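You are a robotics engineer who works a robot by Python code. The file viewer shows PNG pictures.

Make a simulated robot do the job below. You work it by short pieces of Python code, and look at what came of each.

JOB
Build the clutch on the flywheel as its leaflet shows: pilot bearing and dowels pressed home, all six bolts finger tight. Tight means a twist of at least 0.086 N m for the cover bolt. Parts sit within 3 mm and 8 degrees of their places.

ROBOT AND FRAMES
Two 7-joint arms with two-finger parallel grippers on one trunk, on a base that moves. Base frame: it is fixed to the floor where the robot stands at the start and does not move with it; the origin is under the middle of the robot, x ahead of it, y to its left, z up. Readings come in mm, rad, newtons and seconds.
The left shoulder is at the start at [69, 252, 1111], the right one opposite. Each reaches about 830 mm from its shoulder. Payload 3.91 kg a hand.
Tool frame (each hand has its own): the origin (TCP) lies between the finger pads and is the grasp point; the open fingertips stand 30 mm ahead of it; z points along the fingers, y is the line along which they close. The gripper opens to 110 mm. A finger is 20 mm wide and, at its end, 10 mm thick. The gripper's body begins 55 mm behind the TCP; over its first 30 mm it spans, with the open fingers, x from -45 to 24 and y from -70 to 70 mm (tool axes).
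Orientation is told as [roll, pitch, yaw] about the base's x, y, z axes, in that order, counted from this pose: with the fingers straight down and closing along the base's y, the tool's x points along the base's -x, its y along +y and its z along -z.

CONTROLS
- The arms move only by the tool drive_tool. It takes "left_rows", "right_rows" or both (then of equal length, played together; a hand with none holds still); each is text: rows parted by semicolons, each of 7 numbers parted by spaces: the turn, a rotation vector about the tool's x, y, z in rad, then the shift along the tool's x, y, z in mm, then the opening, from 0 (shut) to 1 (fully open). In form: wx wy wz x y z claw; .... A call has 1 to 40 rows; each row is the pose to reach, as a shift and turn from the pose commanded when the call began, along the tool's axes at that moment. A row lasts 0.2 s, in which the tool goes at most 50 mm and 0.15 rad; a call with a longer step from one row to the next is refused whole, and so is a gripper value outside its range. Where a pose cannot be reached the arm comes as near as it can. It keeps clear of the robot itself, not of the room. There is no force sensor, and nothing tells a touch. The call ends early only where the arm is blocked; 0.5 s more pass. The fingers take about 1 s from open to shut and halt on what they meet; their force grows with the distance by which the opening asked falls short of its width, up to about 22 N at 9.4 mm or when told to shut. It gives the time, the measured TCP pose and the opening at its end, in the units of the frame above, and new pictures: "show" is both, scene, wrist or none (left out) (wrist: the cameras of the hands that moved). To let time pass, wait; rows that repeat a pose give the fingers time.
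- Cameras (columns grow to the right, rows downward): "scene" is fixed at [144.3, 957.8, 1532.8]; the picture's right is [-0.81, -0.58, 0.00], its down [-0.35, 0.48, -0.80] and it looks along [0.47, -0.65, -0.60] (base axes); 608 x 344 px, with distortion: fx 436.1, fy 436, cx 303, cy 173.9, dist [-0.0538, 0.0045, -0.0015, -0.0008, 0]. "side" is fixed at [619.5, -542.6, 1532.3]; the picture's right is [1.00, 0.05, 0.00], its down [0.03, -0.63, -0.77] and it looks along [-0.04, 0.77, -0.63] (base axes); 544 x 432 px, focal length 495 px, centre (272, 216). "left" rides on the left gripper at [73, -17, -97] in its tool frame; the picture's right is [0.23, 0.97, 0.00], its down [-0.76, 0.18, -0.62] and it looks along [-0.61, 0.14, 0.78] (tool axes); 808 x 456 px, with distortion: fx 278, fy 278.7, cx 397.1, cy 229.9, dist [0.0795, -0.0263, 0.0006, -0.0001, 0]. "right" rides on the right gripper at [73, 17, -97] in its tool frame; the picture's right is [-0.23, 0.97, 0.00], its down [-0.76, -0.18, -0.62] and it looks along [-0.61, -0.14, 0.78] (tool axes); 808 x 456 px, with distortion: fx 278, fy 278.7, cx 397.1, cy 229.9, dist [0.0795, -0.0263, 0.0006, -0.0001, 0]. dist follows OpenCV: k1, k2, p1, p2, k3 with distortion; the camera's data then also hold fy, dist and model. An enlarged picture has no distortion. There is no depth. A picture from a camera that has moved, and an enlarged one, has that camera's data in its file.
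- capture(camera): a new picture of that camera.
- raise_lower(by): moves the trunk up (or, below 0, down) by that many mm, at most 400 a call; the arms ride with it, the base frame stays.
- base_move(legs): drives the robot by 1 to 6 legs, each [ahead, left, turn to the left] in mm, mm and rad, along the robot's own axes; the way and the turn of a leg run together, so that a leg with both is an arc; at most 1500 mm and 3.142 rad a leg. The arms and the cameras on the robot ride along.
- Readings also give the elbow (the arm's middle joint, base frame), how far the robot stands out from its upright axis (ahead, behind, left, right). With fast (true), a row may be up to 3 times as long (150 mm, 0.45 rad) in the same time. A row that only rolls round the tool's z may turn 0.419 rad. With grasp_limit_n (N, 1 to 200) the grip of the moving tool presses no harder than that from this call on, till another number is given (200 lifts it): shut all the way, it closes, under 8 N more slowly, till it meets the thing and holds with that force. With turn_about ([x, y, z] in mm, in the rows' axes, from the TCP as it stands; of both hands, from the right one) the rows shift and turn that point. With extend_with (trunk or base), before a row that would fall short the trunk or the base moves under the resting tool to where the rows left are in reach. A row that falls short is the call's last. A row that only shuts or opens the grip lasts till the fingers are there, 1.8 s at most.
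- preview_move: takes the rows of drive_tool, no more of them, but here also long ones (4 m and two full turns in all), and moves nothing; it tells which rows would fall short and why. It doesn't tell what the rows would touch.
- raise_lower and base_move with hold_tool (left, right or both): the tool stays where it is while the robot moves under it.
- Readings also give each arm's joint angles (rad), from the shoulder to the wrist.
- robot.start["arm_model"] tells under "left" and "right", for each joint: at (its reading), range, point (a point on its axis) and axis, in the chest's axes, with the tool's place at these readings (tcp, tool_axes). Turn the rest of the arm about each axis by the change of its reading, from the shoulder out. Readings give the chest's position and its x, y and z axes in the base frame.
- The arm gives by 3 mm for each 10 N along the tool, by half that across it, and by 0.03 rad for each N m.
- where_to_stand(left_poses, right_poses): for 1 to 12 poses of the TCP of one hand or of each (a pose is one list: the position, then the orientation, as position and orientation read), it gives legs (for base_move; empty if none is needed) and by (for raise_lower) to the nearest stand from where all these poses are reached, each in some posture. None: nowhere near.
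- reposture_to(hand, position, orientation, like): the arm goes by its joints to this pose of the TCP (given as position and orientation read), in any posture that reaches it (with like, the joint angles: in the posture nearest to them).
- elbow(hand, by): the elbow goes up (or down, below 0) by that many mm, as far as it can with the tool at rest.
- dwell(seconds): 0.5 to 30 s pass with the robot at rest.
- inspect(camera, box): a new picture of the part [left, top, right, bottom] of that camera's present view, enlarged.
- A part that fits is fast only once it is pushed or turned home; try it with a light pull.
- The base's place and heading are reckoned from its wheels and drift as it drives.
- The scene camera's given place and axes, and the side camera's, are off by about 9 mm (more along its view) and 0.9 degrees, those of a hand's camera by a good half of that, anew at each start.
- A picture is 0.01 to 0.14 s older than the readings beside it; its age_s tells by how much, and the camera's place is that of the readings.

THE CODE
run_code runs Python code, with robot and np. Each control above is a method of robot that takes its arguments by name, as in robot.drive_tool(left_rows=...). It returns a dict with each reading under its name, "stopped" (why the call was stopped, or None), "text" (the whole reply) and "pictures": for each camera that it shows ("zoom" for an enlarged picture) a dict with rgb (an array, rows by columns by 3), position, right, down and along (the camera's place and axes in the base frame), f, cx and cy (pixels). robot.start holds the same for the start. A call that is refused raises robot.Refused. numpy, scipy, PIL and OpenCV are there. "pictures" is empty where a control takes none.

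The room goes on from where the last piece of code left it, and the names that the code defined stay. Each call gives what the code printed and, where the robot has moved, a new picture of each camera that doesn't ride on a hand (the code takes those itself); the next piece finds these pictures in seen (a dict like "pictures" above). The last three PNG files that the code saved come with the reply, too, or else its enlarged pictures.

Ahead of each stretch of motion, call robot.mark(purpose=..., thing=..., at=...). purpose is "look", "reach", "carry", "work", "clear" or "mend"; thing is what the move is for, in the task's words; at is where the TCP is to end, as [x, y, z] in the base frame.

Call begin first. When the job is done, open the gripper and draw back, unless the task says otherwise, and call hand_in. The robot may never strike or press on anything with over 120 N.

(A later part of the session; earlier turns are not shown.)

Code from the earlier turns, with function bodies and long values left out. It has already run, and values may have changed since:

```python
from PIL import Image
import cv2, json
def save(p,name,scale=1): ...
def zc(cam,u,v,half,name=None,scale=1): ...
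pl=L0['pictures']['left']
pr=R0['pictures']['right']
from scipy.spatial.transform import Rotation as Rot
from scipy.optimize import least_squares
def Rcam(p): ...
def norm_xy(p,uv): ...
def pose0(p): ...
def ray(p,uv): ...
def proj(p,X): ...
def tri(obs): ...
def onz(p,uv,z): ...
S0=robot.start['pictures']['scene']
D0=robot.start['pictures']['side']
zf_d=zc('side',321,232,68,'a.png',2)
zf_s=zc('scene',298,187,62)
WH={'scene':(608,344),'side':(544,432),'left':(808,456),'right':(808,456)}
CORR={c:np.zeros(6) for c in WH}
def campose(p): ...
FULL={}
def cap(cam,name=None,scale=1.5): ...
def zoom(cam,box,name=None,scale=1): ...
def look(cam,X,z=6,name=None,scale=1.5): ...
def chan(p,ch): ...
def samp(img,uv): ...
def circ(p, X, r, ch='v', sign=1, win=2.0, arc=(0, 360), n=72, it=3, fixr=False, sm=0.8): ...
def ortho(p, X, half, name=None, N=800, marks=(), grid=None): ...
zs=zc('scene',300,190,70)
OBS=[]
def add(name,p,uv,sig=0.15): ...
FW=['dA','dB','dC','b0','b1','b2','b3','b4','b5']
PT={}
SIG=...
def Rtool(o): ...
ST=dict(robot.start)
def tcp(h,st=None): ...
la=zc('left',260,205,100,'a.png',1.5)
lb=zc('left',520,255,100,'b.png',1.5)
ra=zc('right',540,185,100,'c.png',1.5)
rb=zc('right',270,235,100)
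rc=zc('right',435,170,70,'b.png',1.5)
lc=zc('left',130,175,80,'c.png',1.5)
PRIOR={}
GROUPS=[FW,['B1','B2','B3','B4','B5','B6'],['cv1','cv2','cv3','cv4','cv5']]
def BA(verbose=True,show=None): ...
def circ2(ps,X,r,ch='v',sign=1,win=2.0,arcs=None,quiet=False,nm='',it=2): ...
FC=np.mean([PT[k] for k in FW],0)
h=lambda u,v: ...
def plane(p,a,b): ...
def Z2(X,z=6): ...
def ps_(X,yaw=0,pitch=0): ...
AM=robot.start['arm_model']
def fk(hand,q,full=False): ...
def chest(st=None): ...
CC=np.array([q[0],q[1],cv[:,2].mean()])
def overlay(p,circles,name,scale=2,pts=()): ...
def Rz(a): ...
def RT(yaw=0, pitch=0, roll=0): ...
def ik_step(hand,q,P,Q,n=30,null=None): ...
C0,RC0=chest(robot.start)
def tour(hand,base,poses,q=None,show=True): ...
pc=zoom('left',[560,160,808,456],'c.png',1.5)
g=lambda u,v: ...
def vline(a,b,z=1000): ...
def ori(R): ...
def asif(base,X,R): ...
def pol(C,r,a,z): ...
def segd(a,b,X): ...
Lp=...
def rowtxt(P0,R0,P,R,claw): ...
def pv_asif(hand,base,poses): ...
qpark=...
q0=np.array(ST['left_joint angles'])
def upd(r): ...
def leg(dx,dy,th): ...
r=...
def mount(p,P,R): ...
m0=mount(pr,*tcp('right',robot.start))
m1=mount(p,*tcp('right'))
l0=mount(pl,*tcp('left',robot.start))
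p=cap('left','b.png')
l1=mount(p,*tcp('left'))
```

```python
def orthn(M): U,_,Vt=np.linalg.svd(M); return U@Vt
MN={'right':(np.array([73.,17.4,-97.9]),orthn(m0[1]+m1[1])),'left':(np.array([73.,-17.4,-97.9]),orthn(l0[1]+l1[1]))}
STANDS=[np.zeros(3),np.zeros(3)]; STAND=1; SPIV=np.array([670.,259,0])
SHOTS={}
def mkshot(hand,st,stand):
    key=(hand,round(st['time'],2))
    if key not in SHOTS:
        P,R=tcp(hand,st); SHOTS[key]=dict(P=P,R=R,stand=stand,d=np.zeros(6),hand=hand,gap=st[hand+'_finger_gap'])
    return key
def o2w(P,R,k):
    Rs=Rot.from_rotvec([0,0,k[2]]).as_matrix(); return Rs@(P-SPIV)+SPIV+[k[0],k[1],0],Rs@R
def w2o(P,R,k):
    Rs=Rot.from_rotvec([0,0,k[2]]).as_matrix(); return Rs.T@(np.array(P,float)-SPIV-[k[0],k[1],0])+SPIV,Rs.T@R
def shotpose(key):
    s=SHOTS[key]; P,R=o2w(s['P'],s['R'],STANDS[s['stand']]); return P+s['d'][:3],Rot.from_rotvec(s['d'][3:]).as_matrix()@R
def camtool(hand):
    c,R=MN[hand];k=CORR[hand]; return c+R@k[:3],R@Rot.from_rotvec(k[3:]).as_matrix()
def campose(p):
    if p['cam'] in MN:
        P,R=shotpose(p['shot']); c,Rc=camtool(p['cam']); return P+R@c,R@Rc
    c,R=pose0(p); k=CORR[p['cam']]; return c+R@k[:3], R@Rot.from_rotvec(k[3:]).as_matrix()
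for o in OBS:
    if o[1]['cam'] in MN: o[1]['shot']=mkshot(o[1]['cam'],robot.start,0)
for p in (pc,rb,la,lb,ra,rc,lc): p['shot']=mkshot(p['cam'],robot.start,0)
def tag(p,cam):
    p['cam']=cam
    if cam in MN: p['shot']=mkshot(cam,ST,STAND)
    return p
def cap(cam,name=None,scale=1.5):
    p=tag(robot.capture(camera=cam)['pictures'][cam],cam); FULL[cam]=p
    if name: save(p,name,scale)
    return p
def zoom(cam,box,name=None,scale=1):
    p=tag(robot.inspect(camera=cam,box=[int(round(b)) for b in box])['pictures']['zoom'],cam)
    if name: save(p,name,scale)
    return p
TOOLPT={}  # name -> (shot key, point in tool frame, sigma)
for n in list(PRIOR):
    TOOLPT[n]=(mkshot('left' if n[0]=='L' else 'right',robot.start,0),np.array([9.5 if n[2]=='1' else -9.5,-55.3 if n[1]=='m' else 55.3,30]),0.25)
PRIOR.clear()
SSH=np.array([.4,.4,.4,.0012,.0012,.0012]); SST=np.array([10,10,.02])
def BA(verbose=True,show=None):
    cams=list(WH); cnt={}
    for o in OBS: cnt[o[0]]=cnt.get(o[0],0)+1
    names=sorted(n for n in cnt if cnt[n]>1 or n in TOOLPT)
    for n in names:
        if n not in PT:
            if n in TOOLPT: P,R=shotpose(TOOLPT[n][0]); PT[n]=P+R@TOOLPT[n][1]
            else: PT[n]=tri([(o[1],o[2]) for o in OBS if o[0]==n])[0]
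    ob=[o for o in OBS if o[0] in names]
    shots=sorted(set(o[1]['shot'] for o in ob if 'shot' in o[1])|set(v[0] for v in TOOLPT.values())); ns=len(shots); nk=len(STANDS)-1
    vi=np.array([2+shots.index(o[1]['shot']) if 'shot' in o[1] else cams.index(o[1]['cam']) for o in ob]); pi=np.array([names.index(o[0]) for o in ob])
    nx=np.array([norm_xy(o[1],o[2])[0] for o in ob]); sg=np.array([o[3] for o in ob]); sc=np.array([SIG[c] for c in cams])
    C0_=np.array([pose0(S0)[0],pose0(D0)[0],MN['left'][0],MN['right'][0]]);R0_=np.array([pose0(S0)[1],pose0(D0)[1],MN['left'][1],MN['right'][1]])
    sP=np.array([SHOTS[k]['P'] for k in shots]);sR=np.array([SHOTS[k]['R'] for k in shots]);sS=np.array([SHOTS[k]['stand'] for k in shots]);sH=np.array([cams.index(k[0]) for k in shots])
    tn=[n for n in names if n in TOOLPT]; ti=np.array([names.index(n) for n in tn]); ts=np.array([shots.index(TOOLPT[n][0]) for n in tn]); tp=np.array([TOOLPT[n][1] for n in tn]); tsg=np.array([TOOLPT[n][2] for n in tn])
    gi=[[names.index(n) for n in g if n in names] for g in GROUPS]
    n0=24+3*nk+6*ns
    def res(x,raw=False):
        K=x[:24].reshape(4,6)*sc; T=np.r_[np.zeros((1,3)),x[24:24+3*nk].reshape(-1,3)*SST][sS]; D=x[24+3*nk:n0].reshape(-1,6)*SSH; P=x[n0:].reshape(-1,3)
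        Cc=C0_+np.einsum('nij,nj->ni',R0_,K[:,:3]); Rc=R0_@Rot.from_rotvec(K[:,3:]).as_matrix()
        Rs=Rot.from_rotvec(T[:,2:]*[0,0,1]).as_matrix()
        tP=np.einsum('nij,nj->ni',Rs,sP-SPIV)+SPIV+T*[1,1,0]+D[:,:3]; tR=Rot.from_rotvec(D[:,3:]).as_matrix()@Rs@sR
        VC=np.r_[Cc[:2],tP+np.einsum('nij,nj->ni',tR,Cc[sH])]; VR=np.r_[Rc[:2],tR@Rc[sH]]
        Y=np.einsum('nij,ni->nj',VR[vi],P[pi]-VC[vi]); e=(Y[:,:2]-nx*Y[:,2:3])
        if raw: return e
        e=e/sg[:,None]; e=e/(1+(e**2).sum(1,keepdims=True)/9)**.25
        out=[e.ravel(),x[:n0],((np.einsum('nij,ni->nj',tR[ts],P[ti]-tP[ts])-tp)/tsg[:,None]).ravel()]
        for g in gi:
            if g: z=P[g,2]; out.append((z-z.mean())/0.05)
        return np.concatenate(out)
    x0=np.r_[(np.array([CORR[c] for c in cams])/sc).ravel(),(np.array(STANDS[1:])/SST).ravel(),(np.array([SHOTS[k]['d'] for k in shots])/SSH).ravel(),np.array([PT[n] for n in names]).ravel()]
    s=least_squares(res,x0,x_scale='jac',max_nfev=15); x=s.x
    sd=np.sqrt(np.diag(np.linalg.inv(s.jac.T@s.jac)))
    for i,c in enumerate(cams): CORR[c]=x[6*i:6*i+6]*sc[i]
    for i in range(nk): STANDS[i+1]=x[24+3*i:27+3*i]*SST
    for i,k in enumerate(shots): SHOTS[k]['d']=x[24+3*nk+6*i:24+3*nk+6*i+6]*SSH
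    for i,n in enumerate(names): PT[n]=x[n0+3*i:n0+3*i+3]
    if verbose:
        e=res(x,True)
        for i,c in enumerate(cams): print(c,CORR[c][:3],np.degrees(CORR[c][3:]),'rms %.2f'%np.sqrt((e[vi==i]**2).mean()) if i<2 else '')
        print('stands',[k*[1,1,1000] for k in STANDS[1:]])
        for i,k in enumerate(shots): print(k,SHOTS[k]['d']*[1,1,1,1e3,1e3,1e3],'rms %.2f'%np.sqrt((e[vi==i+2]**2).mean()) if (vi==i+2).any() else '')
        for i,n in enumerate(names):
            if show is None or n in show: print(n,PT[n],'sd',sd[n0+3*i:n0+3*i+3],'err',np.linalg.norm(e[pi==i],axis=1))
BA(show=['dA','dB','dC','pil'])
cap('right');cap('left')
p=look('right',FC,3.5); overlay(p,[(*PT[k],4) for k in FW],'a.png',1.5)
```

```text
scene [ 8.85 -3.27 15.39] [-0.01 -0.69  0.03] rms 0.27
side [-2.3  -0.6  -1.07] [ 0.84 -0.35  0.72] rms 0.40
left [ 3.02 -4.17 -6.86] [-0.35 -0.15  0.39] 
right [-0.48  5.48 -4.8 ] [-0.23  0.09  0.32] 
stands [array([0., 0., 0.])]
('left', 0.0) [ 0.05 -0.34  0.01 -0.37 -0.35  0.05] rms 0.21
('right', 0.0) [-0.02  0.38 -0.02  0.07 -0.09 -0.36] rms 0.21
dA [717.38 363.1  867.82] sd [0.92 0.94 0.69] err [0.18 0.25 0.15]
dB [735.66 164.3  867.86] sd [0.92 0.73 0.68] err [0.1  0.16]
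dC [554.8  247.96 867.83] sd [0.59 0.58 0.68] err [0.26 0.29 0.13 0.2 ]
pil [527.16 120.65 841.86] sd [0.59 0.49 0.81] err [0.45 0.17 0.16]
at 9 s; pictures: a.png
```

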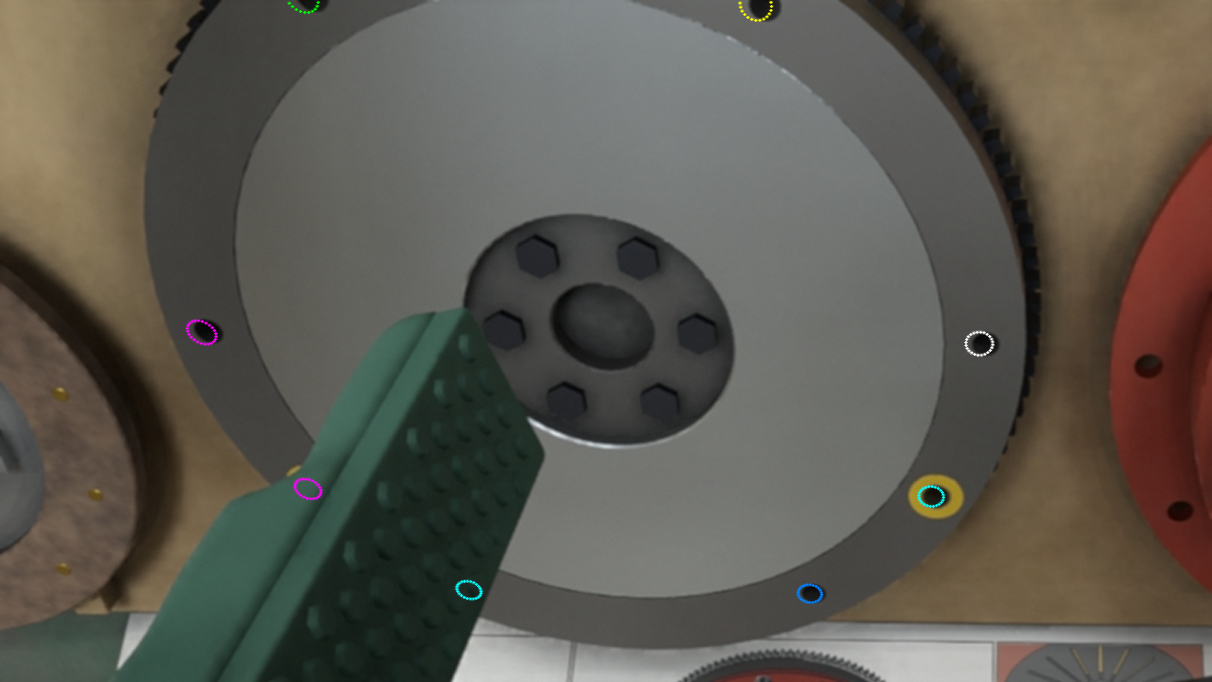

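```python
FEAT={k:(8.7,'y',-1) for k in ['dA','dB','dC']}|{k:(4.0,'v',1) for k in FW[3:]}|{'pil':(12,'r',-1),'rel':(22.5,'g',-1)}
for k,a in zip(['cv6','cv7','cv8','cv9'],[-24.7,35.3,65.3,95.3]): PT[k]=pol(CC,115.2,a,CC[2])
FEAT|={'cv%d'%i:(4.4,'r',1) for i in range(1,10)}
GROUPS[2]=['cv%d'%i for i in range(1,10)]
def measure(cam,names,win=2.5,sig=None,keep=True,verbose=True,z=6):
    W,H=WH[cam]; out={}
    for n in names:
        X=PT[n]; c,R=campose(FULL[cam])
        if ((X-c)@R)[2]<30: continue
        Y=(X-c)@R
        if abs(Y[0]/Y[2])>1.45 or abs(Y[1]/Y[2])>0.9: continue
        u,v=proj(FULL[cam],X)[0]
        if not(5<u<W-5 and 5<v<H-5): continue
        r,ch,sg=FEAT[n]; dist=np.linalg.norm(X-c)
        zz=float(np.clip(H/((2*r+12)/dist*FULL[cam]['f']*1.6),1.5,z))
        p=look(cam,X,zz); f=circ(p,X,r,ch,sg,win)
        if f is None: continue
        E=f['E']; good=np.mean(abs(np.hypot(*(E[:,:2]-f['X'][:2]).T)-f['r'])<0.35)*len(E)/72
        ok=good>0.7 and abs(f['r']-r)<0.5
        if verbose: print(' ',cam,n,'d',(f['X']-X)[:2],'r %.2f mad %.2f good %.2f'%(f['r'],f['mad'],good),'' if ok else 'REJ')
        if ok:
            out[n]=f
            if keep:
                OBS[:]=[o for o in OBS if not(o[0]==n and o[1]['cam']==cam and o[1].get('shot')==p.get('shot'))]
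                add(n,p,f['uv'],sig or (0.12 if cam not in MN else 0.05+dist/5000))
    return out
for c in ('scene','side','right'):
    cap(c); measure(c,list(FEAT))
BA(show=list(FEAT))
```

```text
scene dA d [ 0.15 -1.57] r 8.68 mad 0.02 good 1.00 
  scene dB d [ 0.91 -1.52] r 8.69 mad 0.03 good 1.00 
  scene dC d [ 0.85 -1.22] r 8.68 mad 0.03 good 1.00 
  scene b0 d [ 0.56 -1.2 ] r 4.11 mad 0.03 good 1.00 
  scene b1 d [ 0.14 -1.3 ] r 4.11 mad 0.02 good 1.00 
  scene b2 d [ 0.26 -1.76] r 4.11 mad 0.02 good 1.00 
  scene b3 d [ 0.7  -1.86] r 4.11 mad 0.03 good 1.00 
  scene b4 d [ 1.22 -1.57] r 4.10 mad 0.03 good 1.00 
  scene b5 d [ 0.79 -0.98] r 4.08 mad 0.03 good 1.00 
  scene pil d [ 1.45 -3.19] r 12.06 mad 0.13 good 1.00 
  scene rel d [ 1.72 -2.4 ] r 24.21 mad 0.05 good 1.00 REJ
  scene cv1 d [-0.85  1.14] r 4.35 mad 0.27 good 0.51 REJ
  scene cv2 d [-0.63 -1.41] r 3.90 mad 0.24 good 0.40 REJ
  scene cv3 d [-1.01 -0.97] r 4.14 mad 0.22 good 0.56 REJ
  scene cv4 d [ 0.59 -1.56] r 4.40 mad 0.10 good 0.97 
  scene cv5 d [ 0.27 -1.63] r 4.46 mad 0.04 good 1.00 
  scene cv6 d [-0.06 -0.92] r 4.67 mad 0.22 good 0.62 REJ
  scene cv7 d [-0.51  1.26] r 5.11 mad 0.16 good 0.42 REJ
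  scene cv8 d [ 0.5 -0.5] r 5.58 mad 0.25 good 0.43 REJ
  scene cv9 d [-1.06 -2.44] r 4.17 mad 0.09 good 0.97 
  side dA d [0.16 0.32] r 8.70 mad 0.03 good 1.00 
  side dB d [ 0.11 -0.09] r 8.69 mad 0.03 good 1.00 
  side dC d [0.3  0.07] r 8.71 mad 0.02 good 1.00 
  side b0 d [0.09 0.15] r 4.15 mad 0.04 good 1.00 
  side b1 d [0.06 0.45] r 4.13 mad 0.03 good 1.00 
  side b2 d [ 0.23 -0.18] r 4.13 mad 0.04 good 1.00 
  side b3 d [ 0.07 -0.33] r 4.14 mad 0.03 good 1.00 
  side b4 d [ 0.32 -0.34] r 4.15 mad 0.03 good 1.00 
  side b5 d [0.22 0.02] r 4.14 mad 0.03 good 1.00 
  side pil d [-0.3   0.92] r 11.82 mad 0.05 good 1.00 
  side rel d [-0.2   1.85] r 24.17 mad 0.04 good 1.00 REJ
  side cv1 d [0.36 0.88] r 4.51 mad 0.05 good 1.00 
  side cv2 d [0.29 0.61] r 4.51 mad 0.06 good 1.00 
  side cv3 d [-0.02  1.55] r 3.00 mad 0.18 good 0.61 REJ
  side cv4 d [0.39 0.63] r 4.28 mad 0.03 good 0.50 REJ
  side cv5 d [0.04 0.34] r 4.50 mad 0.05 good 1.00 
  side cv6 d [-0.61  0.79] r 4.52 mad 0.07 good 1.00 
  side cv7 d [-0.56 -0.97] r 4.59 mad 0.21 good 0.56 REJ
  side cv8 d [-0.46 -0.09] r 5.30 mad 0.11 good 0.54 REJ
  side cv9 d [ 0.37 -0.7 ] r 2.88 mad 0.15 good 0.46 REJ
  right dA d [0.09 1.51] r 8.70 mad 0.01 good 1.00 
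  right dB d [-0.73 -0.36] r 7.17 mad 0.18 good 0.43 REJ
  right dC d [-0.22  2.39] r 8.70 mad 0.01 good 1.00 
  right b0 d [-0.17  2.39] r 4.10 mad 0.01 good 1.00 
  right b1 d [0.08 1.91] r 4.09 mad 0.01 good 1.00 
  right b2 d [-0.17  1.26] r 4.05 mad 0.02 good 1.00 
  right b3 d [0.03 3.07] r 5.15 mad 0.32 good 0.24 REJ
  right b4 d [-0.55  2.06] r 4.08 mad 0.02 good 1.00 
  right b5 d [-0.55  2.55] r 4.10 mad 0.02 good 1.00 
  right pil d [-1.06  1.69] r 11.77 mad 0.01 good 1.00 
  right rel d [-1.19  2.28] r 24.22 mad 0.03 good 1.00 REJ
  right cv1 d [-1.37  1.73] r 2.84 mad 0.17 good 0.67 REJ
  right cv2 d [0.23 1.7 ] r 4.40 mad 0.03 good 1.00 
  right cv3 d [0.66 1.06] r 2.77 mad 0.18 good 0.62 REJ
  right cv4 d [0.5  0.59] r 3.16 mad 0.23 good 0.67 REJ
  right cv5 d [0.6  1.74] r 4.48 mad 0.02 good 1.00 
  right cv6 d [-1.33  2.05] r 5.82 mad 0.13 good 0.38 REJ
  right cv7 d [-0.83  0.55] r 5.99 mad 0.23 good 0.40 REJ
  right cv8 d [0.4  0.28] r 5.41 mad 0.17 good 0.49 REJ
  right cv9 d [-2.   -1.79] r 5.06 mad 0.17 good 0.44 REJ
scene [ 7.68 -4.86  9.19] [-0.2  -0.71 -0.02] rms 0.31
side [-1.68 -2.78 -2.99] [ 0.68 -0.35  0.69] rms 0.36
left [ 2.51 -4.12 -7.16] [-0.34  0.    0.35] 
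right [-0.56  5.37 -4.3 ] [-0.24  0.09  0.31] 
stands [array([ 0.19, -0.84,  4.94])]
('left', 0.0) [-0.02 -0.42 -0.26 -0.34 -0.3  -0.19] rms 0.26
('right', 0.0) [ 0.04  0.46 -0.11  0.19  0.1  -0.37] rms 0.16
('right', 8.8) [ 0.   -0.    0.35  0.16 -0.16  0.02] rms 0.05
b0 [565.73 307.49 866.39] sd [0.59 0.62 0.63] err [0.07 0.21 0.04 0.03 0.07]
b1 [659.76 374.14 866.38] sd [0.76 0.79 0.63] err [0.07 0.35 0.13 0.04 0.  ]
b2 [764.4  325.97 866.36] sd [0.91 0.84 0.63] err [0.1  0.09 0.04]
b3 [775.12 210.91 866.38] sd [0.9  0.75 0.63] err [0.05 0.03]
b4 [681.13 144.36 866.37] sd [0.72 0.57 0.63] err [0.31 0.19 0.09 0.09]
b5 [576.4  192.49 866.36] sd [0.56 0.51 0.63] err [0.12 0.25 0.02 0.06 0.06]
cv1 [671.56 426.83 850.59] sd [0.82 0.89 0.68] err [0.11 0.16 0.13 0.04]
cv2 [727.51 447.61 850.58] sd [0.92 0.97 0.68] err [0.09 0.09 0.07]
cv3 [556.15 590.27 850.59] sd [0.86 1.1  0.68] err [0.15 2.38 0.07]
cv4 [545.91 531.04 850.58] sd [0.79 0.97 0.69] err [0.61 0.17]
cv5 [566.82 475.09 850.59] sd [0.74 0.88 0.68] err [0.04 0.06 0.09]
dA [718.47 364.05 866.37] sd [0.84 0.84 0.63] err [0.09 0.11 0.08 0.08]
dB [737.04 164.95 866.39] sd [0.83 0.67 0.63] err [0.11 0.06]
dC [555.59 248.59 866.38] sd [0.55 0.55 0.63] err [0.17 0.08 0.09 0.06 0.05]
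pil [527.45 120.69 841.73] sd [0.5  0.43 0.67] err [0.22 0.57 0.11 0.06 0.1 ]
rel [520.2   64.53 846.67] sd [0.56 0.57 0.76] err [0.13 0.12]
at 9 s; pictures: 177_zoom.png, 178_zoom.png, 179_zoom.png
```

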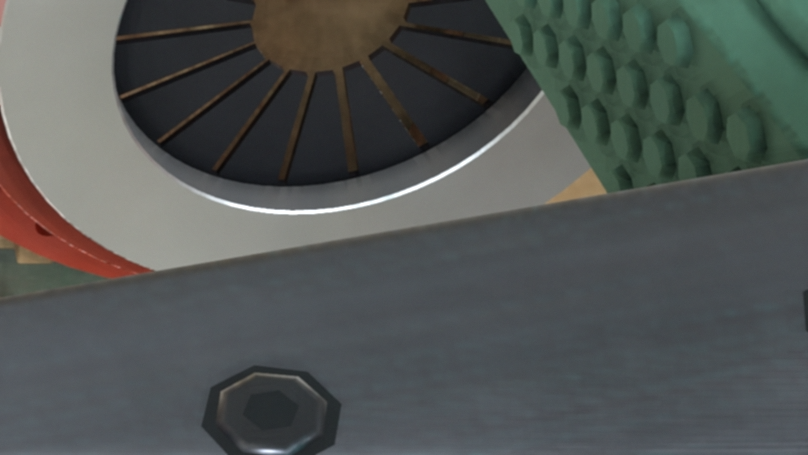

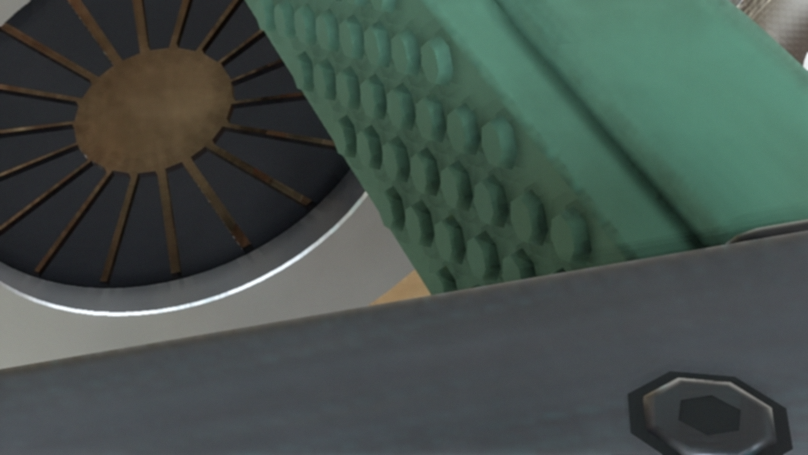

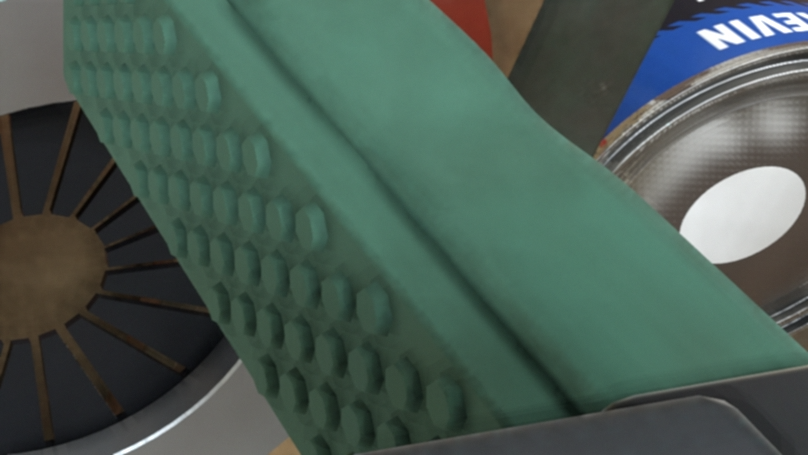

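```python
def tst(p,n='dC'):
    f=circ(p,PT[n],*FEAT[n],2.5); return (f['X']-PT[n])[:2],p['f'],p['cx'],p['cy'],p['rgb'].shape,p['position'],p['along']*1000
print('old',tst(zs)); print('old',tst(zf_s)); print('oldfull',tst(S0|{'cam':'scene'})); print('full',tst(FULL['scene']))
for z in (2,3,4,6,8): print(z,tst(look('scene',PT['dC'],z)))
print('same box',tst(zc('scene',300,190,70)))
print('old',tst(zf_d)); 
for z in (2,4,6): print(z,tst(look('side',PT['dC'],z)))
for z in (2,4,6): print(z,tst(look('right',PT['dC'],z)))
save(zs,'a.png')
```

```text
old (array([ 0.07, -0.02]), 1878.3, 316.8, 102.9, (346, 608, 3), array([ 144.3,  957.8, 1532.8]), array([ 467.1, -653. , -596.2]))
old (array([ 0.08, -0.07]), 2118.3, 328.2, 111.2, (346, 608, 3), array([ 144.3,  957.8, 1532.8]), array([ 467.1, -653. , -596.2]))
oldfull (array([ 0.03, -0.19]), 436.1, 303.0, 173.9, (344, 608, 3), array([ 144.3,  957.8, 1532.8]), array([ 467.1, -653. , -596.2]))
full (array([-0.02, -0.19]), 436.1, 303.0, 173.9, (344, 608, 3), array([ 144.3,  957.8, 1532.8]), array([ 467.1, -653. , -596.2]))
2 (array([-0.13,  0.24]), 861.8, 232.7, 129.8, (346, 608, 3), array([ 144.3,  957.8, 1532.8]), array([ 467.1, -653. , -596.2]))
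3 (array([0.01, 0.12]), 1300.9, 198.1, 110.4, (346, 608, 3), array([ 144.3,  957.8, 1532.8]), array([ 467.1, -653. , -596.2]))
4 (array([ 0.09, -0.02]), 1736.0, 163.5, 88.1, (346, 608, 3), array([ 144.3,  957.8, 1532.8]), array([ 467.1, -653. , -596.2]))
6 (array([ 0.04, -0.01]), 2591.8, 94.9, 49.6, (346, 608, 3), array([ 144.3,  957.8, 1532.8]), array([ 467.1, -653. , -596.2]))
8 (array([ 0.19, -0.16]), 3479.7, 24.1, 7.7, (346, 608, 3), array([ 144.3,  957.8, 1532.8]), array([ 467.1, -653. , -596.2]))
same box (array([ 0.09, -0.  ]), 1878.3, 316.8, 102.9, (346, 608, 3), array([ 144.3,  957.8, 1532.8]), array([ 467.1, -653. , -596.2]))
old (array([0.03, 0.02]), 1980.9, 76.0, 152.0, (432, 544, 3), array([ 619.5, -542.6, 1532.3]), array([ -42.4,  771.8, -634.4]))
2 (array([0.07, 0.04]), 990.4, 284.0, 190.0, (432, 544, 3), array([ 619.5, -542.6, 1532.3]), array([ -42.4,  771.8, -634.4]))
4 (array([0.03, 0.02]), 1980.9, 296.0, 164.0, (432, 544, 3), array([ 619.5, -542.6, 1532.3]), array([ -42.4,  771.8, -634.4]))
6 (array([0.06, 0.04]), 2971.3, 308.0, 138.0, (432, 544, 3), array([ 619.5, -542.6, 1532.3]), array([ -42.4,  771.8, -634.4]))
2 (array([0.02, 0.04]), 579.5, 583.5, 458.7, (455, 808, 3), array([ 429.1,  357. , 1240.7]), array([ 617.7,   72. , -783.1]))
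4 (array([ 0.05, -0.02]), 1137.2, 772.0, 688.3, (455, 808, 3), array([ 429.1,  357. , 1240.7]), array([ 617.7,   72. , -783.1]))
6 (array([ 0.03, -0.06]), 1695.3, 957.1, 916.9, (455, 808, 3), array([ 429.1,  357. , 1240.7]), array([ 617.7,   72. , -783.1]))
at 9 s; pictures: a.png
```

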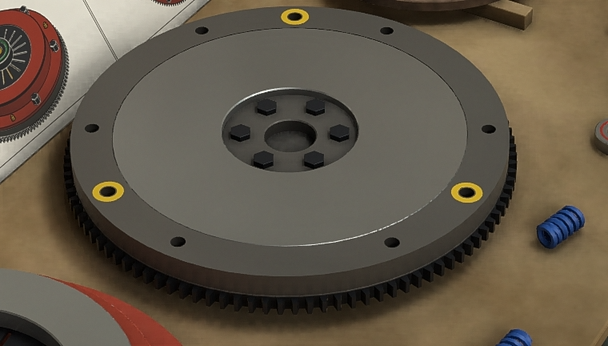

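```python
def montage(items,name,half=12,S=10,cols=4):
    # items: (label,p,uv); crosshair at uv, ticks every 2 source px
    T=[]
    for lab,p,uv in items:
        N=2*half*S; s=(np.arange(N)+.5)/S-half
        mx,my=np.meshgrid(uv[0]+s-.5,uv[1]+s-.5)
        im=cv2.remap(p['rgb'],mx.astype('f4'),my.astype('f4'),cv2.INTER_CUBIC); im=(255*(im/255.)**0.7).astype('u1')
        for k in range(-half,half+1,2):
            cv2.circle(im,(N//2+k*S,N//2),1,(255,0,0),-1);cv2.circle(im,(N//2,N//2+k*S),1,(255,0,0),-1)
        cv2.putText(im,lab,(3,14),0,0.5,(255,255,0),1); im[:,0]=255; im[0]=255; T.append(im)
    while len(T)%cols: T.append(T[0]*0)
    Image.fromarray(np.vstack([np.hstack(T[i:i+cols]) for i in range(0,len(T),cols)])).save(name)
OBS[:]=[o for o in OBS if not(o[1]['cam']=='scene' and o[3]>0.125 and o[0][0] not in 'LR') and not (o[0] in('cv3','cv9'))]
ft=[o for o in OBS if o[0][0] in 'LR']
montage([(f'{i} {o[0]} {o[1]["cam"]}',o[1],o[2]) for i,o in enumerate(ft)],'a.png',cols=5)
cap('scene'); P,R=shotpose(mkshot('right',ST,STAND))
p=look('scene',P+R@[0,0,20],6); fs=p
overlay(p,[],'b.png',2,pts=[P+R@[a,b,30] for a in(-9.5,9.5) for b in(-55.3,55.3)]);
```

```text
at 9 s; pictures: a.png, b.png
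```

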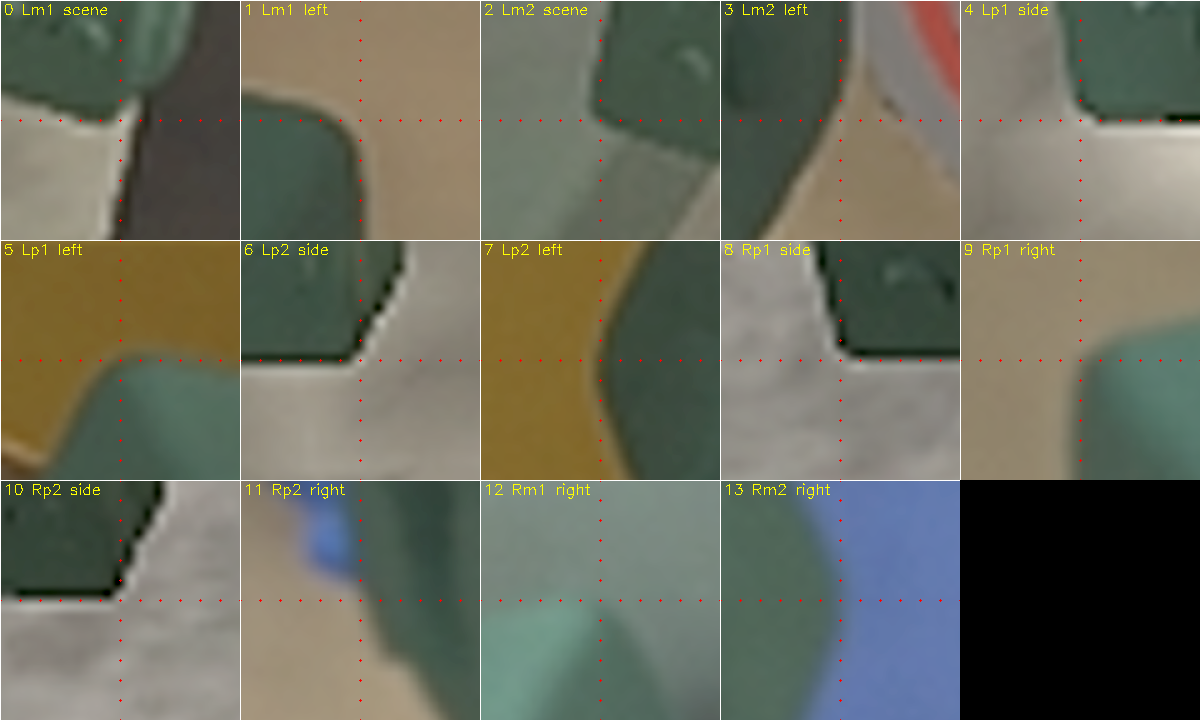

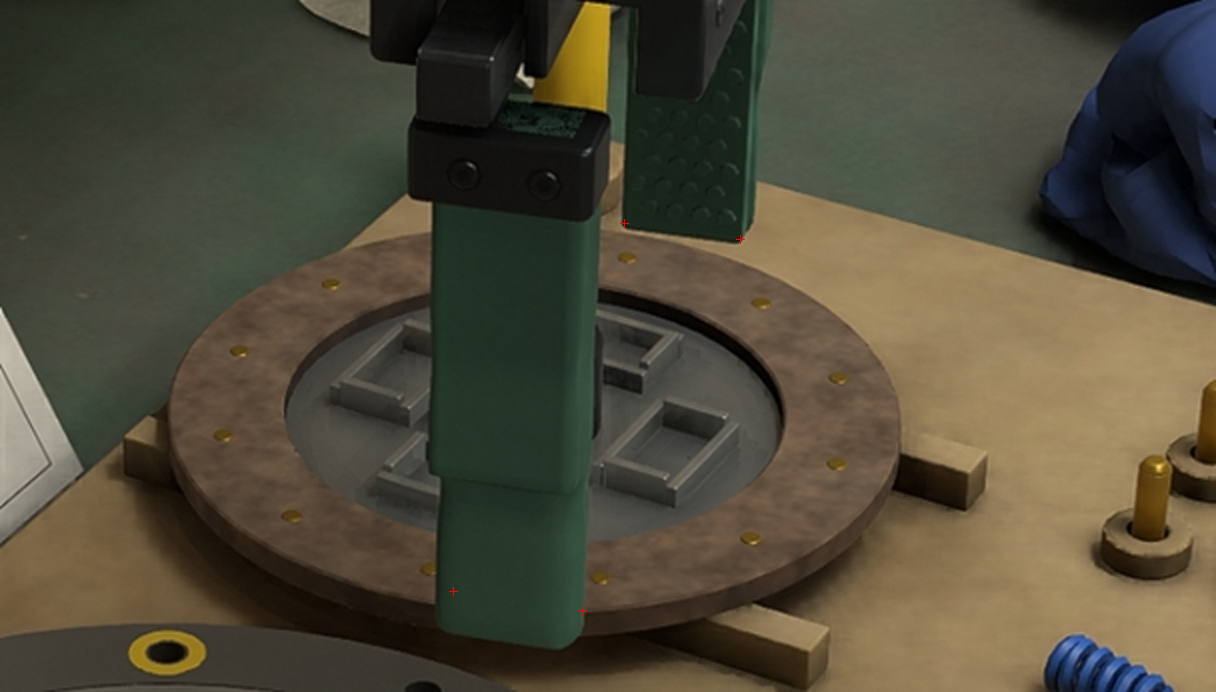

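```python
k=mkshot('right',ST,STAND)
add('R2m1',fs,(742.5/2,244/2),.3);add('R2m2',fs,(623/2,227/2),.3)
TOOLPT['R2m1']=(k,np.array([9.5,-55.3,30]),.25);TOOLPT['R2m2']=(k,np.array([-9.5,-55.3,30]),.25)
FEAT['rel']=(24.2,'g',-1); FEAT['pil']=(11.8,'r',-1)
OBS[:]=[o for o in OBS if o[0] not in('rel','hub','tooltop')]
PT['ret']=np.array([501.,406,847]);FEAT['ret']=(51,'y',-1)
for c in ('scene','side','right'):
    cap(c); measure(c,['rel','pil'],verbose=False)
BA(show=FW+['pil','rel','B1','B6','D1','D2','D3'])
def fcen():
    global FC,CC
    FC=np.mean([PT[k] for k in FW],0); return FC
print(fcen(),[round(np.linalg.norm(PT[k]-FC),2) for k in FW])
# ---- motion helpers (targets in the calibrated world frame)
CMD={}
def sync(hand): CMD[hand]=tcp(hand)
def cur(hand): return shotpose(mkshot(hand,ST,STAND))
def cmdw(hand): return o2w(*CMD[hand],STANDS[STAND])
CLAW={'left':1.,'right':1.}
def path(hand,wps,rad=25,ease=True):
    # wps: (P,R or None,gap mm or None,speed mm/row); corners rounded; returns [(P,R,claw)]
    P0,R0=cmdw(hand); K=[(P0,R0,CLAW[hand],None)]
    for w in wps:
        P,R,g,v=(list(w)+[None]*4)[:4]
        K.append((K[-1][0] if P is None else np.array(P,float),K[-1][1] if R is None else R,K[-1][2] if g is None else g/110,v or 45))
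    T=[0.];rv=[]
    for a,b in zip(K,K[1:]):
        w=Rot.from_matrix(a[1].T@b[1]).as_rotvec(); rv.append(w)
        T.append(T[-1]+max(np.linalg.norm(b[0]-a[0])/b[3],np.linalg.norm(w)/0.135,abs(b[2]-a[2])*4,1e-3))
    def at(t):
        i=min(np.searchsorted(T,t,side='right')-1,len(K)-2); s=np.clip((t-T[i])/(T[i+1]-T[i]),0,1); a,b=K[i],K[i+1]
        P=a[0]+(b[0]-a[0])*s
        for j in (i,i+1):
            if 0<j<len(K)-1:
                v1=(K[j][0]-K[j-1][0])/(T[j]-T[j-1]);v2=(K[j+1][0]-K[j][0])/(T[j+1]-T[j])
                tb=min((T[j]-T[j-1])/2,(T[j+1]-T[j])/2,rad/max(np.linalg.norm(v1),np.linalg.norm(v2),1e-6))
                if abs(t-T[j])<tb: P=P+(v2-v1)*(tb-abs(t-T[j]))**2/(4*tb)
        return P,a[1]@Rot.from_rotvec(rv[i]*s).as_matrix(),a[2]+(b[2]-a[2])*s
    e=1.0 if ease and T[-1]>1.5 else 0
    n=int(np.ceil(T[-1]+e)); ws=np.ones(n)
    if e: ws[0]=ws[-1]=0.5
    return [at(t) for t in np.cumsum(ws)/ws.sum()*T[-1]]
def rows_of(hand,seq):
    P0,R0=CMD[hand]; return ';'.join(rowtxt(P0,R0,*w2o(P,R,STANDS[STAND]),float(np.clip(c,0,1))) for P,R,c in seq)
def play(seqs,quiet=False,**kw):
    r=upd(robot.drive_tool(**{h_+'_rows':rows_of(h_,s) for h_,s in seqs.items()},**kw))
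    for h_,s in seqs.items():
        CMD[h_]=w2o(s[-1][0],s[-1][1],STANDS[STAND]); CLAW[h_]=s[-1][2]
        P,R=tcp(h_); e=P-CMD[h_][0]; ea=Rot.from_matrix(R@CMD[h_][1].T).as_rotvec()
        if not quiet: print(h_,'t',ST['time'],'at',cur(h_)[0],'err',e,'mrad',(ea*1000).round(1),'gap',ST[h_+'_finger_gap'],'q',np.array(ST[h_+'_joint angles']),'elb',np.round(ST[h_+'_elbow']))
    if r['stopped'] or 'short' in r['text']: print(r['text'])
    return r
def go(hand,wps,rad=25,**kw): return play({hand:path(hand,wps,rad)},**kw)
def grip(hand,gap,**kw):
    P,R=cmdw(hand); return play({hand:[(P,R,gap/110)]},**kw)
def mark(purpose,thing,at): robot.mark(purpose=purpose,thing=thing,at=[float(round(v,1)) for v in w2o(at,np.eye(3),STANDS[STAND])[0]])
def shelfd(X):
    Y=Rz(-5.2)@(X-[717.6,46,1170]); return np.linalg.norm([max(-Y[0],0),max(Y[1],0),max(abs(Y[2])-8,0)])
def postd(X): return np.linalg.norm([max(abs(X[0]-540)-20,0),max(abs(X[1]-744)-20,0)])
def check(hand,seq,q=None,pv=True):
    c,Rc=o2w(*chest(),STANDS[STAND]); q=np.array(ST[hand+'_joint angles'] if q is None else q); lim=np.array(AM[hand]['range']); ms=mp=mm=1e9;me=0
    for P,R,_ in seq:
        q,e,pts=ik_step(hand,q,Rc.T@(P-c),Rc.T@R,5); W=pts@Rc.T+c
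        L=[W[3]+(W[5]-W[3])*s for s in np.linspace(0,1,15)]+[W[5]+(P-W[5])*s for s in (.25,.5)]
        ms=min(ms,min(map(shelfd,L)));mp=min(mp,min(map(postd,L)));mm=min(mm,np.minimum(q-lim[:,0],lim[:,1]-q).min());me=max(me,e)
    print('rows',len(seq),'axis-to-shelf %.0f post %.0f joint margin %.2f err %.0f'%(ms,mp,mm,me),'q',q,'elbow',W[3].round(0),robot.preview_move(**{hand+'_rows':rows_of(hand,seq)})['text'] if pv else '')
    return q
sync('left');sync('right')
```

```text
scene [ 8.94 -6.13  9.51] [-0.26 -0.77  0.01] rms 0.08
side [-1.85 -3.41 -2.79] [ 0.64 -0.34  0.67] rms 0.21
left [ 2.64 -4.02 -7.31] [-0.33 -0.03  0.32] 
right [-0.58  5.28 -4.29] [-0.29  0.09  0.29] 
stands [array([-0.06, -1.22,  4.87])]
('left', 0.0) [-0.03 -0.42 -0.19 -0.56 -0.3  -0.26] rms 0.21
('right', 0.0) [ 0.06  0.46  0.15 -0.14  0.38 -0.41] rms 0.17
('right', 8.8) [-0.   -0.    0.02  0.63 -0.35  0.01] rms 0.04
B1 [515.01 -53.36 863.22] sd [0.55 0.46 0.7 ] err [0.63 0.19 0.52]
B6 [ 563.99 -128.8   863.22] sd [0.65 0.54 0.7 ] err [0.39 0.15 0.03]
D1 [597.92 -45.12 858.96] sd [0.65 0.51 0.75] err [0.53 0.29 0.39]
D2 [601.61 -84.78 858.96] sd [0.68 0.52 0.76] err [0.04 0.38 0.37]
D3 [ 605.3  -124.57  859.08] sd [0.71 0.56 0.77] err [0.2  0.08 0.26]
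b0 [565.73 307.27 866.49] sd [0.59 0.63 0.62] err [0.08 0.19 0.06 0.02 0.09]
b1 [659.73 373.91 866.48] sd [0.75 0.79 0.62] err [0.03 0.34 0.09 0.03 0.02]
b2 [764.36 325.8  866.46] sd [0.89 0.82 0.62] err [0.08 0.06 0.02]
b3 [775.07 210.9  866.48] sd [0.88 0.73 0.62] err [0.02 0.01]
b4 [681.12 144.3  866.47] sd [0.7  0.57 0.62] err [0.1  0.09 0.08 0.08]
b5 [576.42 192.36 866.45] sd [0.54 0.5  0.62] err [0.02 0.3  0.1  0.09 0.09]
dA [718.43 363.85 866.47] sd [0.83 0.83 0.62] err [0.08 0.06 0.07 0.08]
dB [736.99 164.98 866.48] sd [0.81 0.65 0.62] err [0.06 0.03]
dC [555.61 248.41 866.47] sd [0.54 0.55 0.62] err [0.14 0.07 0.05 0.07 0.03]
pil [527.5  120.66 841.74] sd [0.48 0.43 0.66] err [0.28 0.28 0.07 0.01 0.05]
rel [520.51  64.77 848.68] sd [0.47 0.41 0.66] err [0.07 0.01 0.09]
[670.38 259.09 866.47] [np.float64(115.25), np.float64(115.3), np.float64(115.27), np.float64(115.22), np.float64(115.32), np.float64(115.25), np.float64(115.24), np.float64(115.29), np.float64(115.24)]
at 9 s; pictures: 199_zoom.png, 201_zoom.png, 202_zoom.png
```

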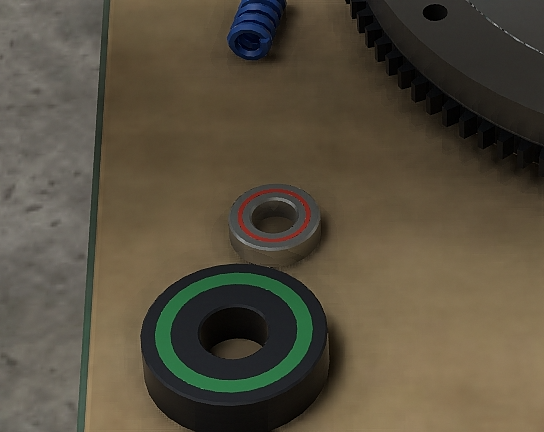

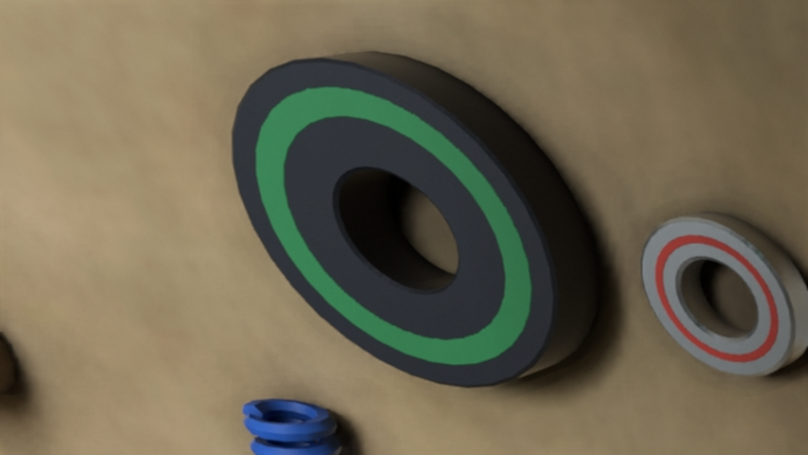

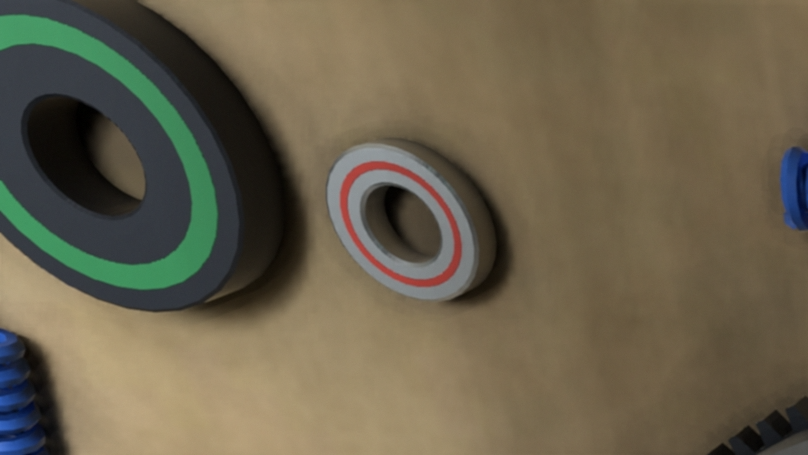

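```python
X=PT['pil']; RP=RT(-84.7)
seq=path('right',[(X+[0,10,110],RP,46),(X+[0,0,48],RP,46,30)],rad=40)
check('right',seq)
mark('reach','pilot bearing',X+[0,0,26.3])
play({'right':seq})
cap('right','a.png'); m=measure('right',['pil','rel']+FW)
p=look('right',X,3,'b.png')
```

```text
rows 17 axis-to-shelf 195 post 370 joint margin 0.15 err 0 q [ 2.41  1.44 -2.03  2.34 -1.63  1.45 -0.43] elbow [ 399. -157. 1119.] every row is in reach
right t 12.7 at [528.2  122.09 889.7 ] err [ 0.71  1.42 -0.04] mrad [ 0.6  4.1 -0.8] gap 46.4 q [ 2.08  1.44 -1.7   2.33 -1.65  1.48 -0.43] elb [ 396. -154. 1108.]
  right pil d [ 0.22 -0.13] r 11.66 mad 0.01 good 1.00 
  right rel d [0.29 0.31] r 24.01 mad 0.02 good 0.74 
  right b4 d [-0.83 -0.3 ] r 4.16 mad 0.02 good 1.00
at 13 s; pictures: scene, side, a.png, b.png
```

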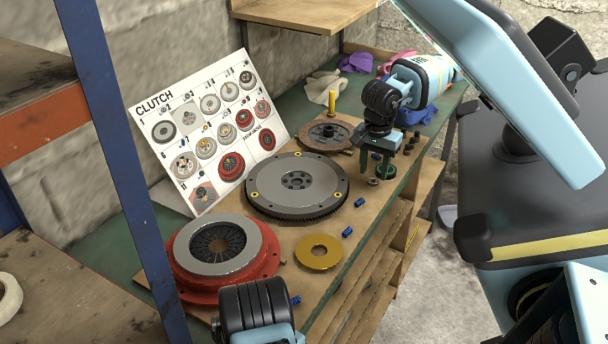

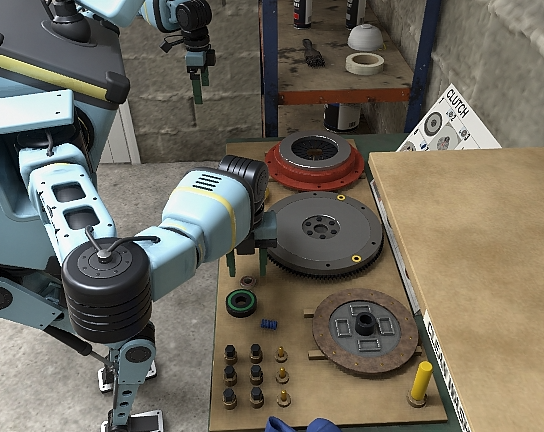

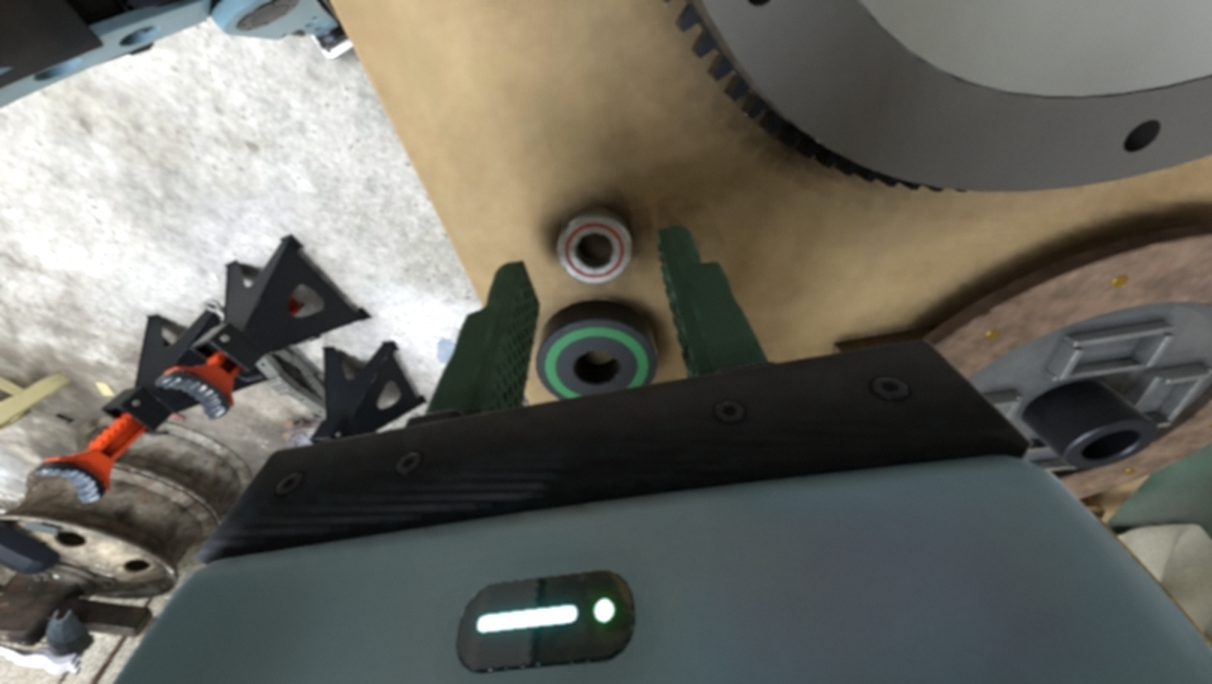

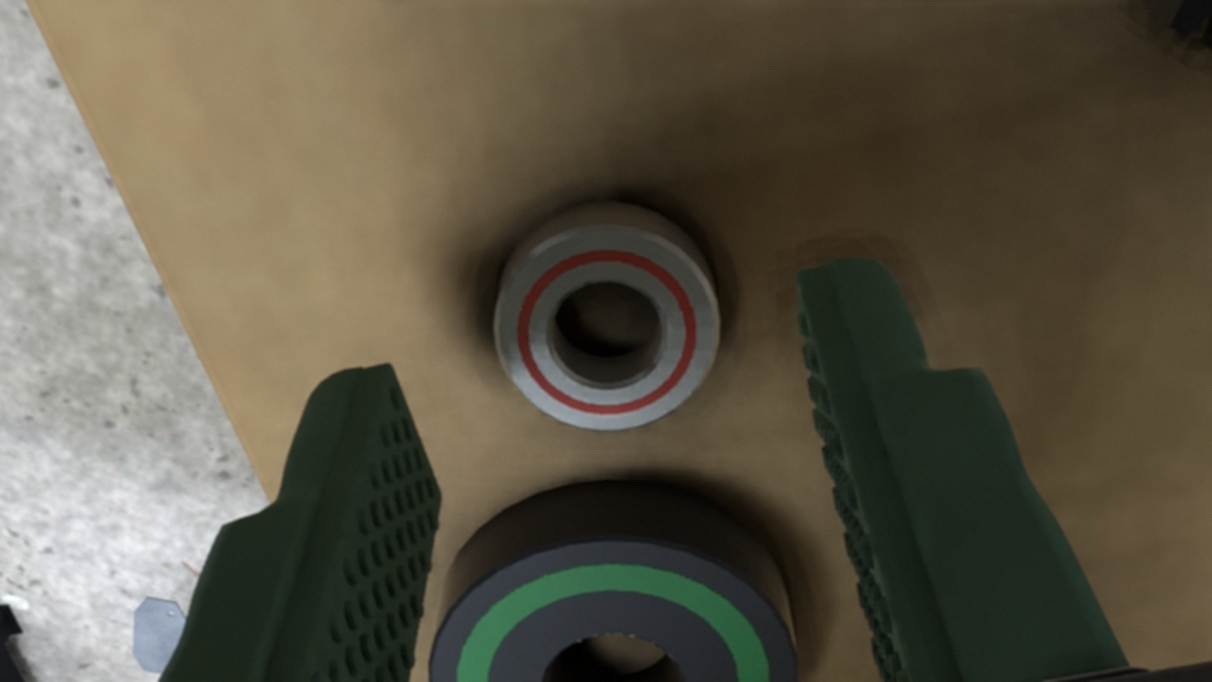

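```python
def tipviews(hand,cams=('scene','side'),name='a.png'):
    P,R=cur(hand); g_=ST[hand+'_finger_gap']/2+0.3; it=[]
    for c in cams:
        cap(c)
        for sy in(-1,1):
            p=look(c,P+R@[0,sy*g_,30],6)
            for sx in(1,-1):
                t=np.array([9.5*sx,sy*g_,30]); it.append((f'{len(it)} {c} x{sx} y{sy}',p,proj(p,P+R@t)[0],t))
    montage([i[:3] for i in it],name,half=16,S=8); return it
BA(show=['pil','rel'])
TV=tipviews('right',('scene','side','right'))
```

```text
scene [ 8.65 -5.84  7.73] [-0.27 -0.79  0.01] rms 0.08
side [-1.4  -3.35 -4.18] [ 0.63 -0.34  0.66] rms 0.22
left [ 2.65 -4.01 -7.43] [-0.33 -0.02  0.31] 
right [-0.67  5.28 -4.51] [-0.31  0.1   0.29] 
stands [array([ 0.11, -0.53,  5.21])]
('left', 0.0) [-0.07 -0.25 -0.3  -0.46 -0.29 -0.26] rms 0.22
('right', 0.0) [ 0.09  0.29  0.03 -0.42  0.4  -0.45] rms 0.17
('right', 8.8) [ 0.01 -0.08 -0.07  0.64 -0.21 -0.18] rms 0.05
('right', 12.7) [-0.01  0.08  0.32 -0.14 -0.06  0.21] rms 0.01
pil [527.8  120.78 841.07] sd [0.43 0.41 0.49] err [0.25 0.27 0.06 0.01 0.06 0.01]
rel [520.82  64.79 848.  ] sd [0.43 0.4  0.48] err [0.05 0.02 0.1  0.03]
at 13 s; pictures: a.png
```

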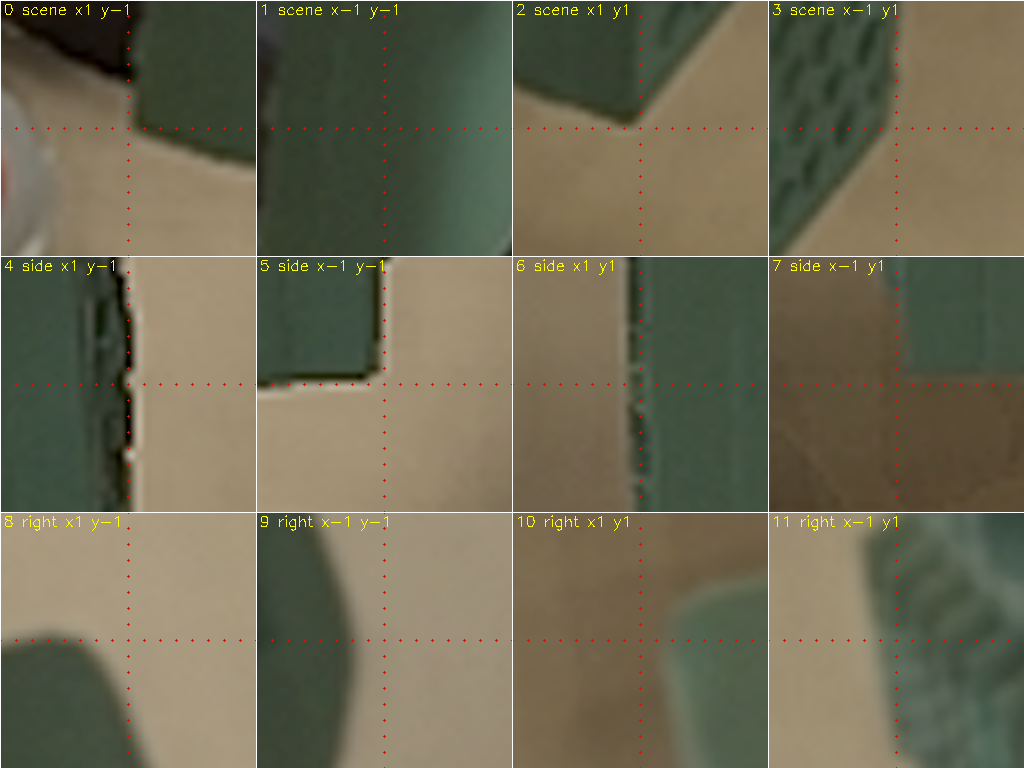

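```python
for n,(k,t,s) in TOOLPT.items(): t[1]=np.sign(t[1])*55.65
k=mkshot('right',ST,STAND); g_=ST['right_finger_gap']/2+0.65
for i,du,dv in [(0,.6,.3),(2,-.8,-.3),(3,-1,0),(5,-.5,-1),(7,1,-1),(8,-4.5,0),(9,-3.5,1),(10,3,-4)]:
    lab,p,uv,t=TV[i]; n='T3_%d%d'%(t[0]>0,t[1]>0); add(n,p,uv+[du,dv],.25); TOOLPT[n]=(k,np.array([t[0],np.sign(t[1])*g_,30]),.25)
BA(show=['pil','rel','dA','dB','dC']); print(fcen())
def resync(hand):
    # take the measured pose as the commanded one (free air only)
    CMD[hand]=w2o(*cur(hand),STANDS[STAND])
resync('right')
X=PT['pil']
go('right',[(X+[0,0,26.0],RP,38,10)])
grip('right',0)
cap('right');look('right',X,4,'a.png');cap('side');look('side',X,6,'b.png',2);
```

```text
scene [ 8.22 -5.85  6.33] [-0.27 -0.79  0.01] rms 0.08
side [-1.28 -3.51 -5.21] [ 0.63 -0.33  0.66] rms 0.21
left [ 2.65 -3.95 -7.82] [-0.33 -0.01  0.32] 
right [-0.59  5.36 -4.7 ] [-0.31  0.08  0.3 ] 
stands [array([ 0.31, -0.17,  5.24])]
('left', 0.0) [-0.01 -0.1  -0.34 -0.36 -0.3  -0.19] rms 0.21
('right', 0.0) [ 0.03  0.13  0.08 -0.17  0.29 -0.25] rms 0.16
('right', 8.8) [-0.02  0.01  0.02  0.73 -0.13 -0.02] rms 0.04
('right', 12.7) [ 0.02 -0.01  0.21 -0.14  0.32 -0.01] rms 0.05
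dA [719.57 364.88 865.67] sd [0.66 0.67 0.35] err [0.09 0.06 0.07 0.08]
dB [738.21 165.41 865.68] sd [0.59 0.6  0.35] err [0.05 0.03]
dC [556.21 249.04 865.68] sd [0.47 0.47 0.35] err [0.11 0.07 0.05 0.08 0.03]
pil [528.02 120.92 840.85] sd [0.41 0.4  0.37] err [0.25 0.24 0.07 0.01 0.07 0.01]
rel [521.02  64.85 847.81] sd [0.41 0.39 0.37] err [0.06 0.01 0.08 0.01]
[671.37 259.78 865.67]
right t 14.2 at [528.22 122.59 868.3 ] err [0.21 1.67 1.45] mrad [ 3.3 -3.7 -1.5] gap 38.0 q [ 2.02  1.45 -1.72  2.32 -1.72  1.42 -0.43] elb [ 398. -156. 1102.]
right t 14.7 at [528.22 122.49 868.3 ] err [0.21 1.57 1.45] mrad [ 3.3 -3.7 -1.5] gap 28.7 q [ 2.02  1.45 -1.72  2.32 -1.72  1.42 -0.43] elb [ 398. -156. 1102.]
at 15 s; pictures: scene, side, a.png, b.png
```

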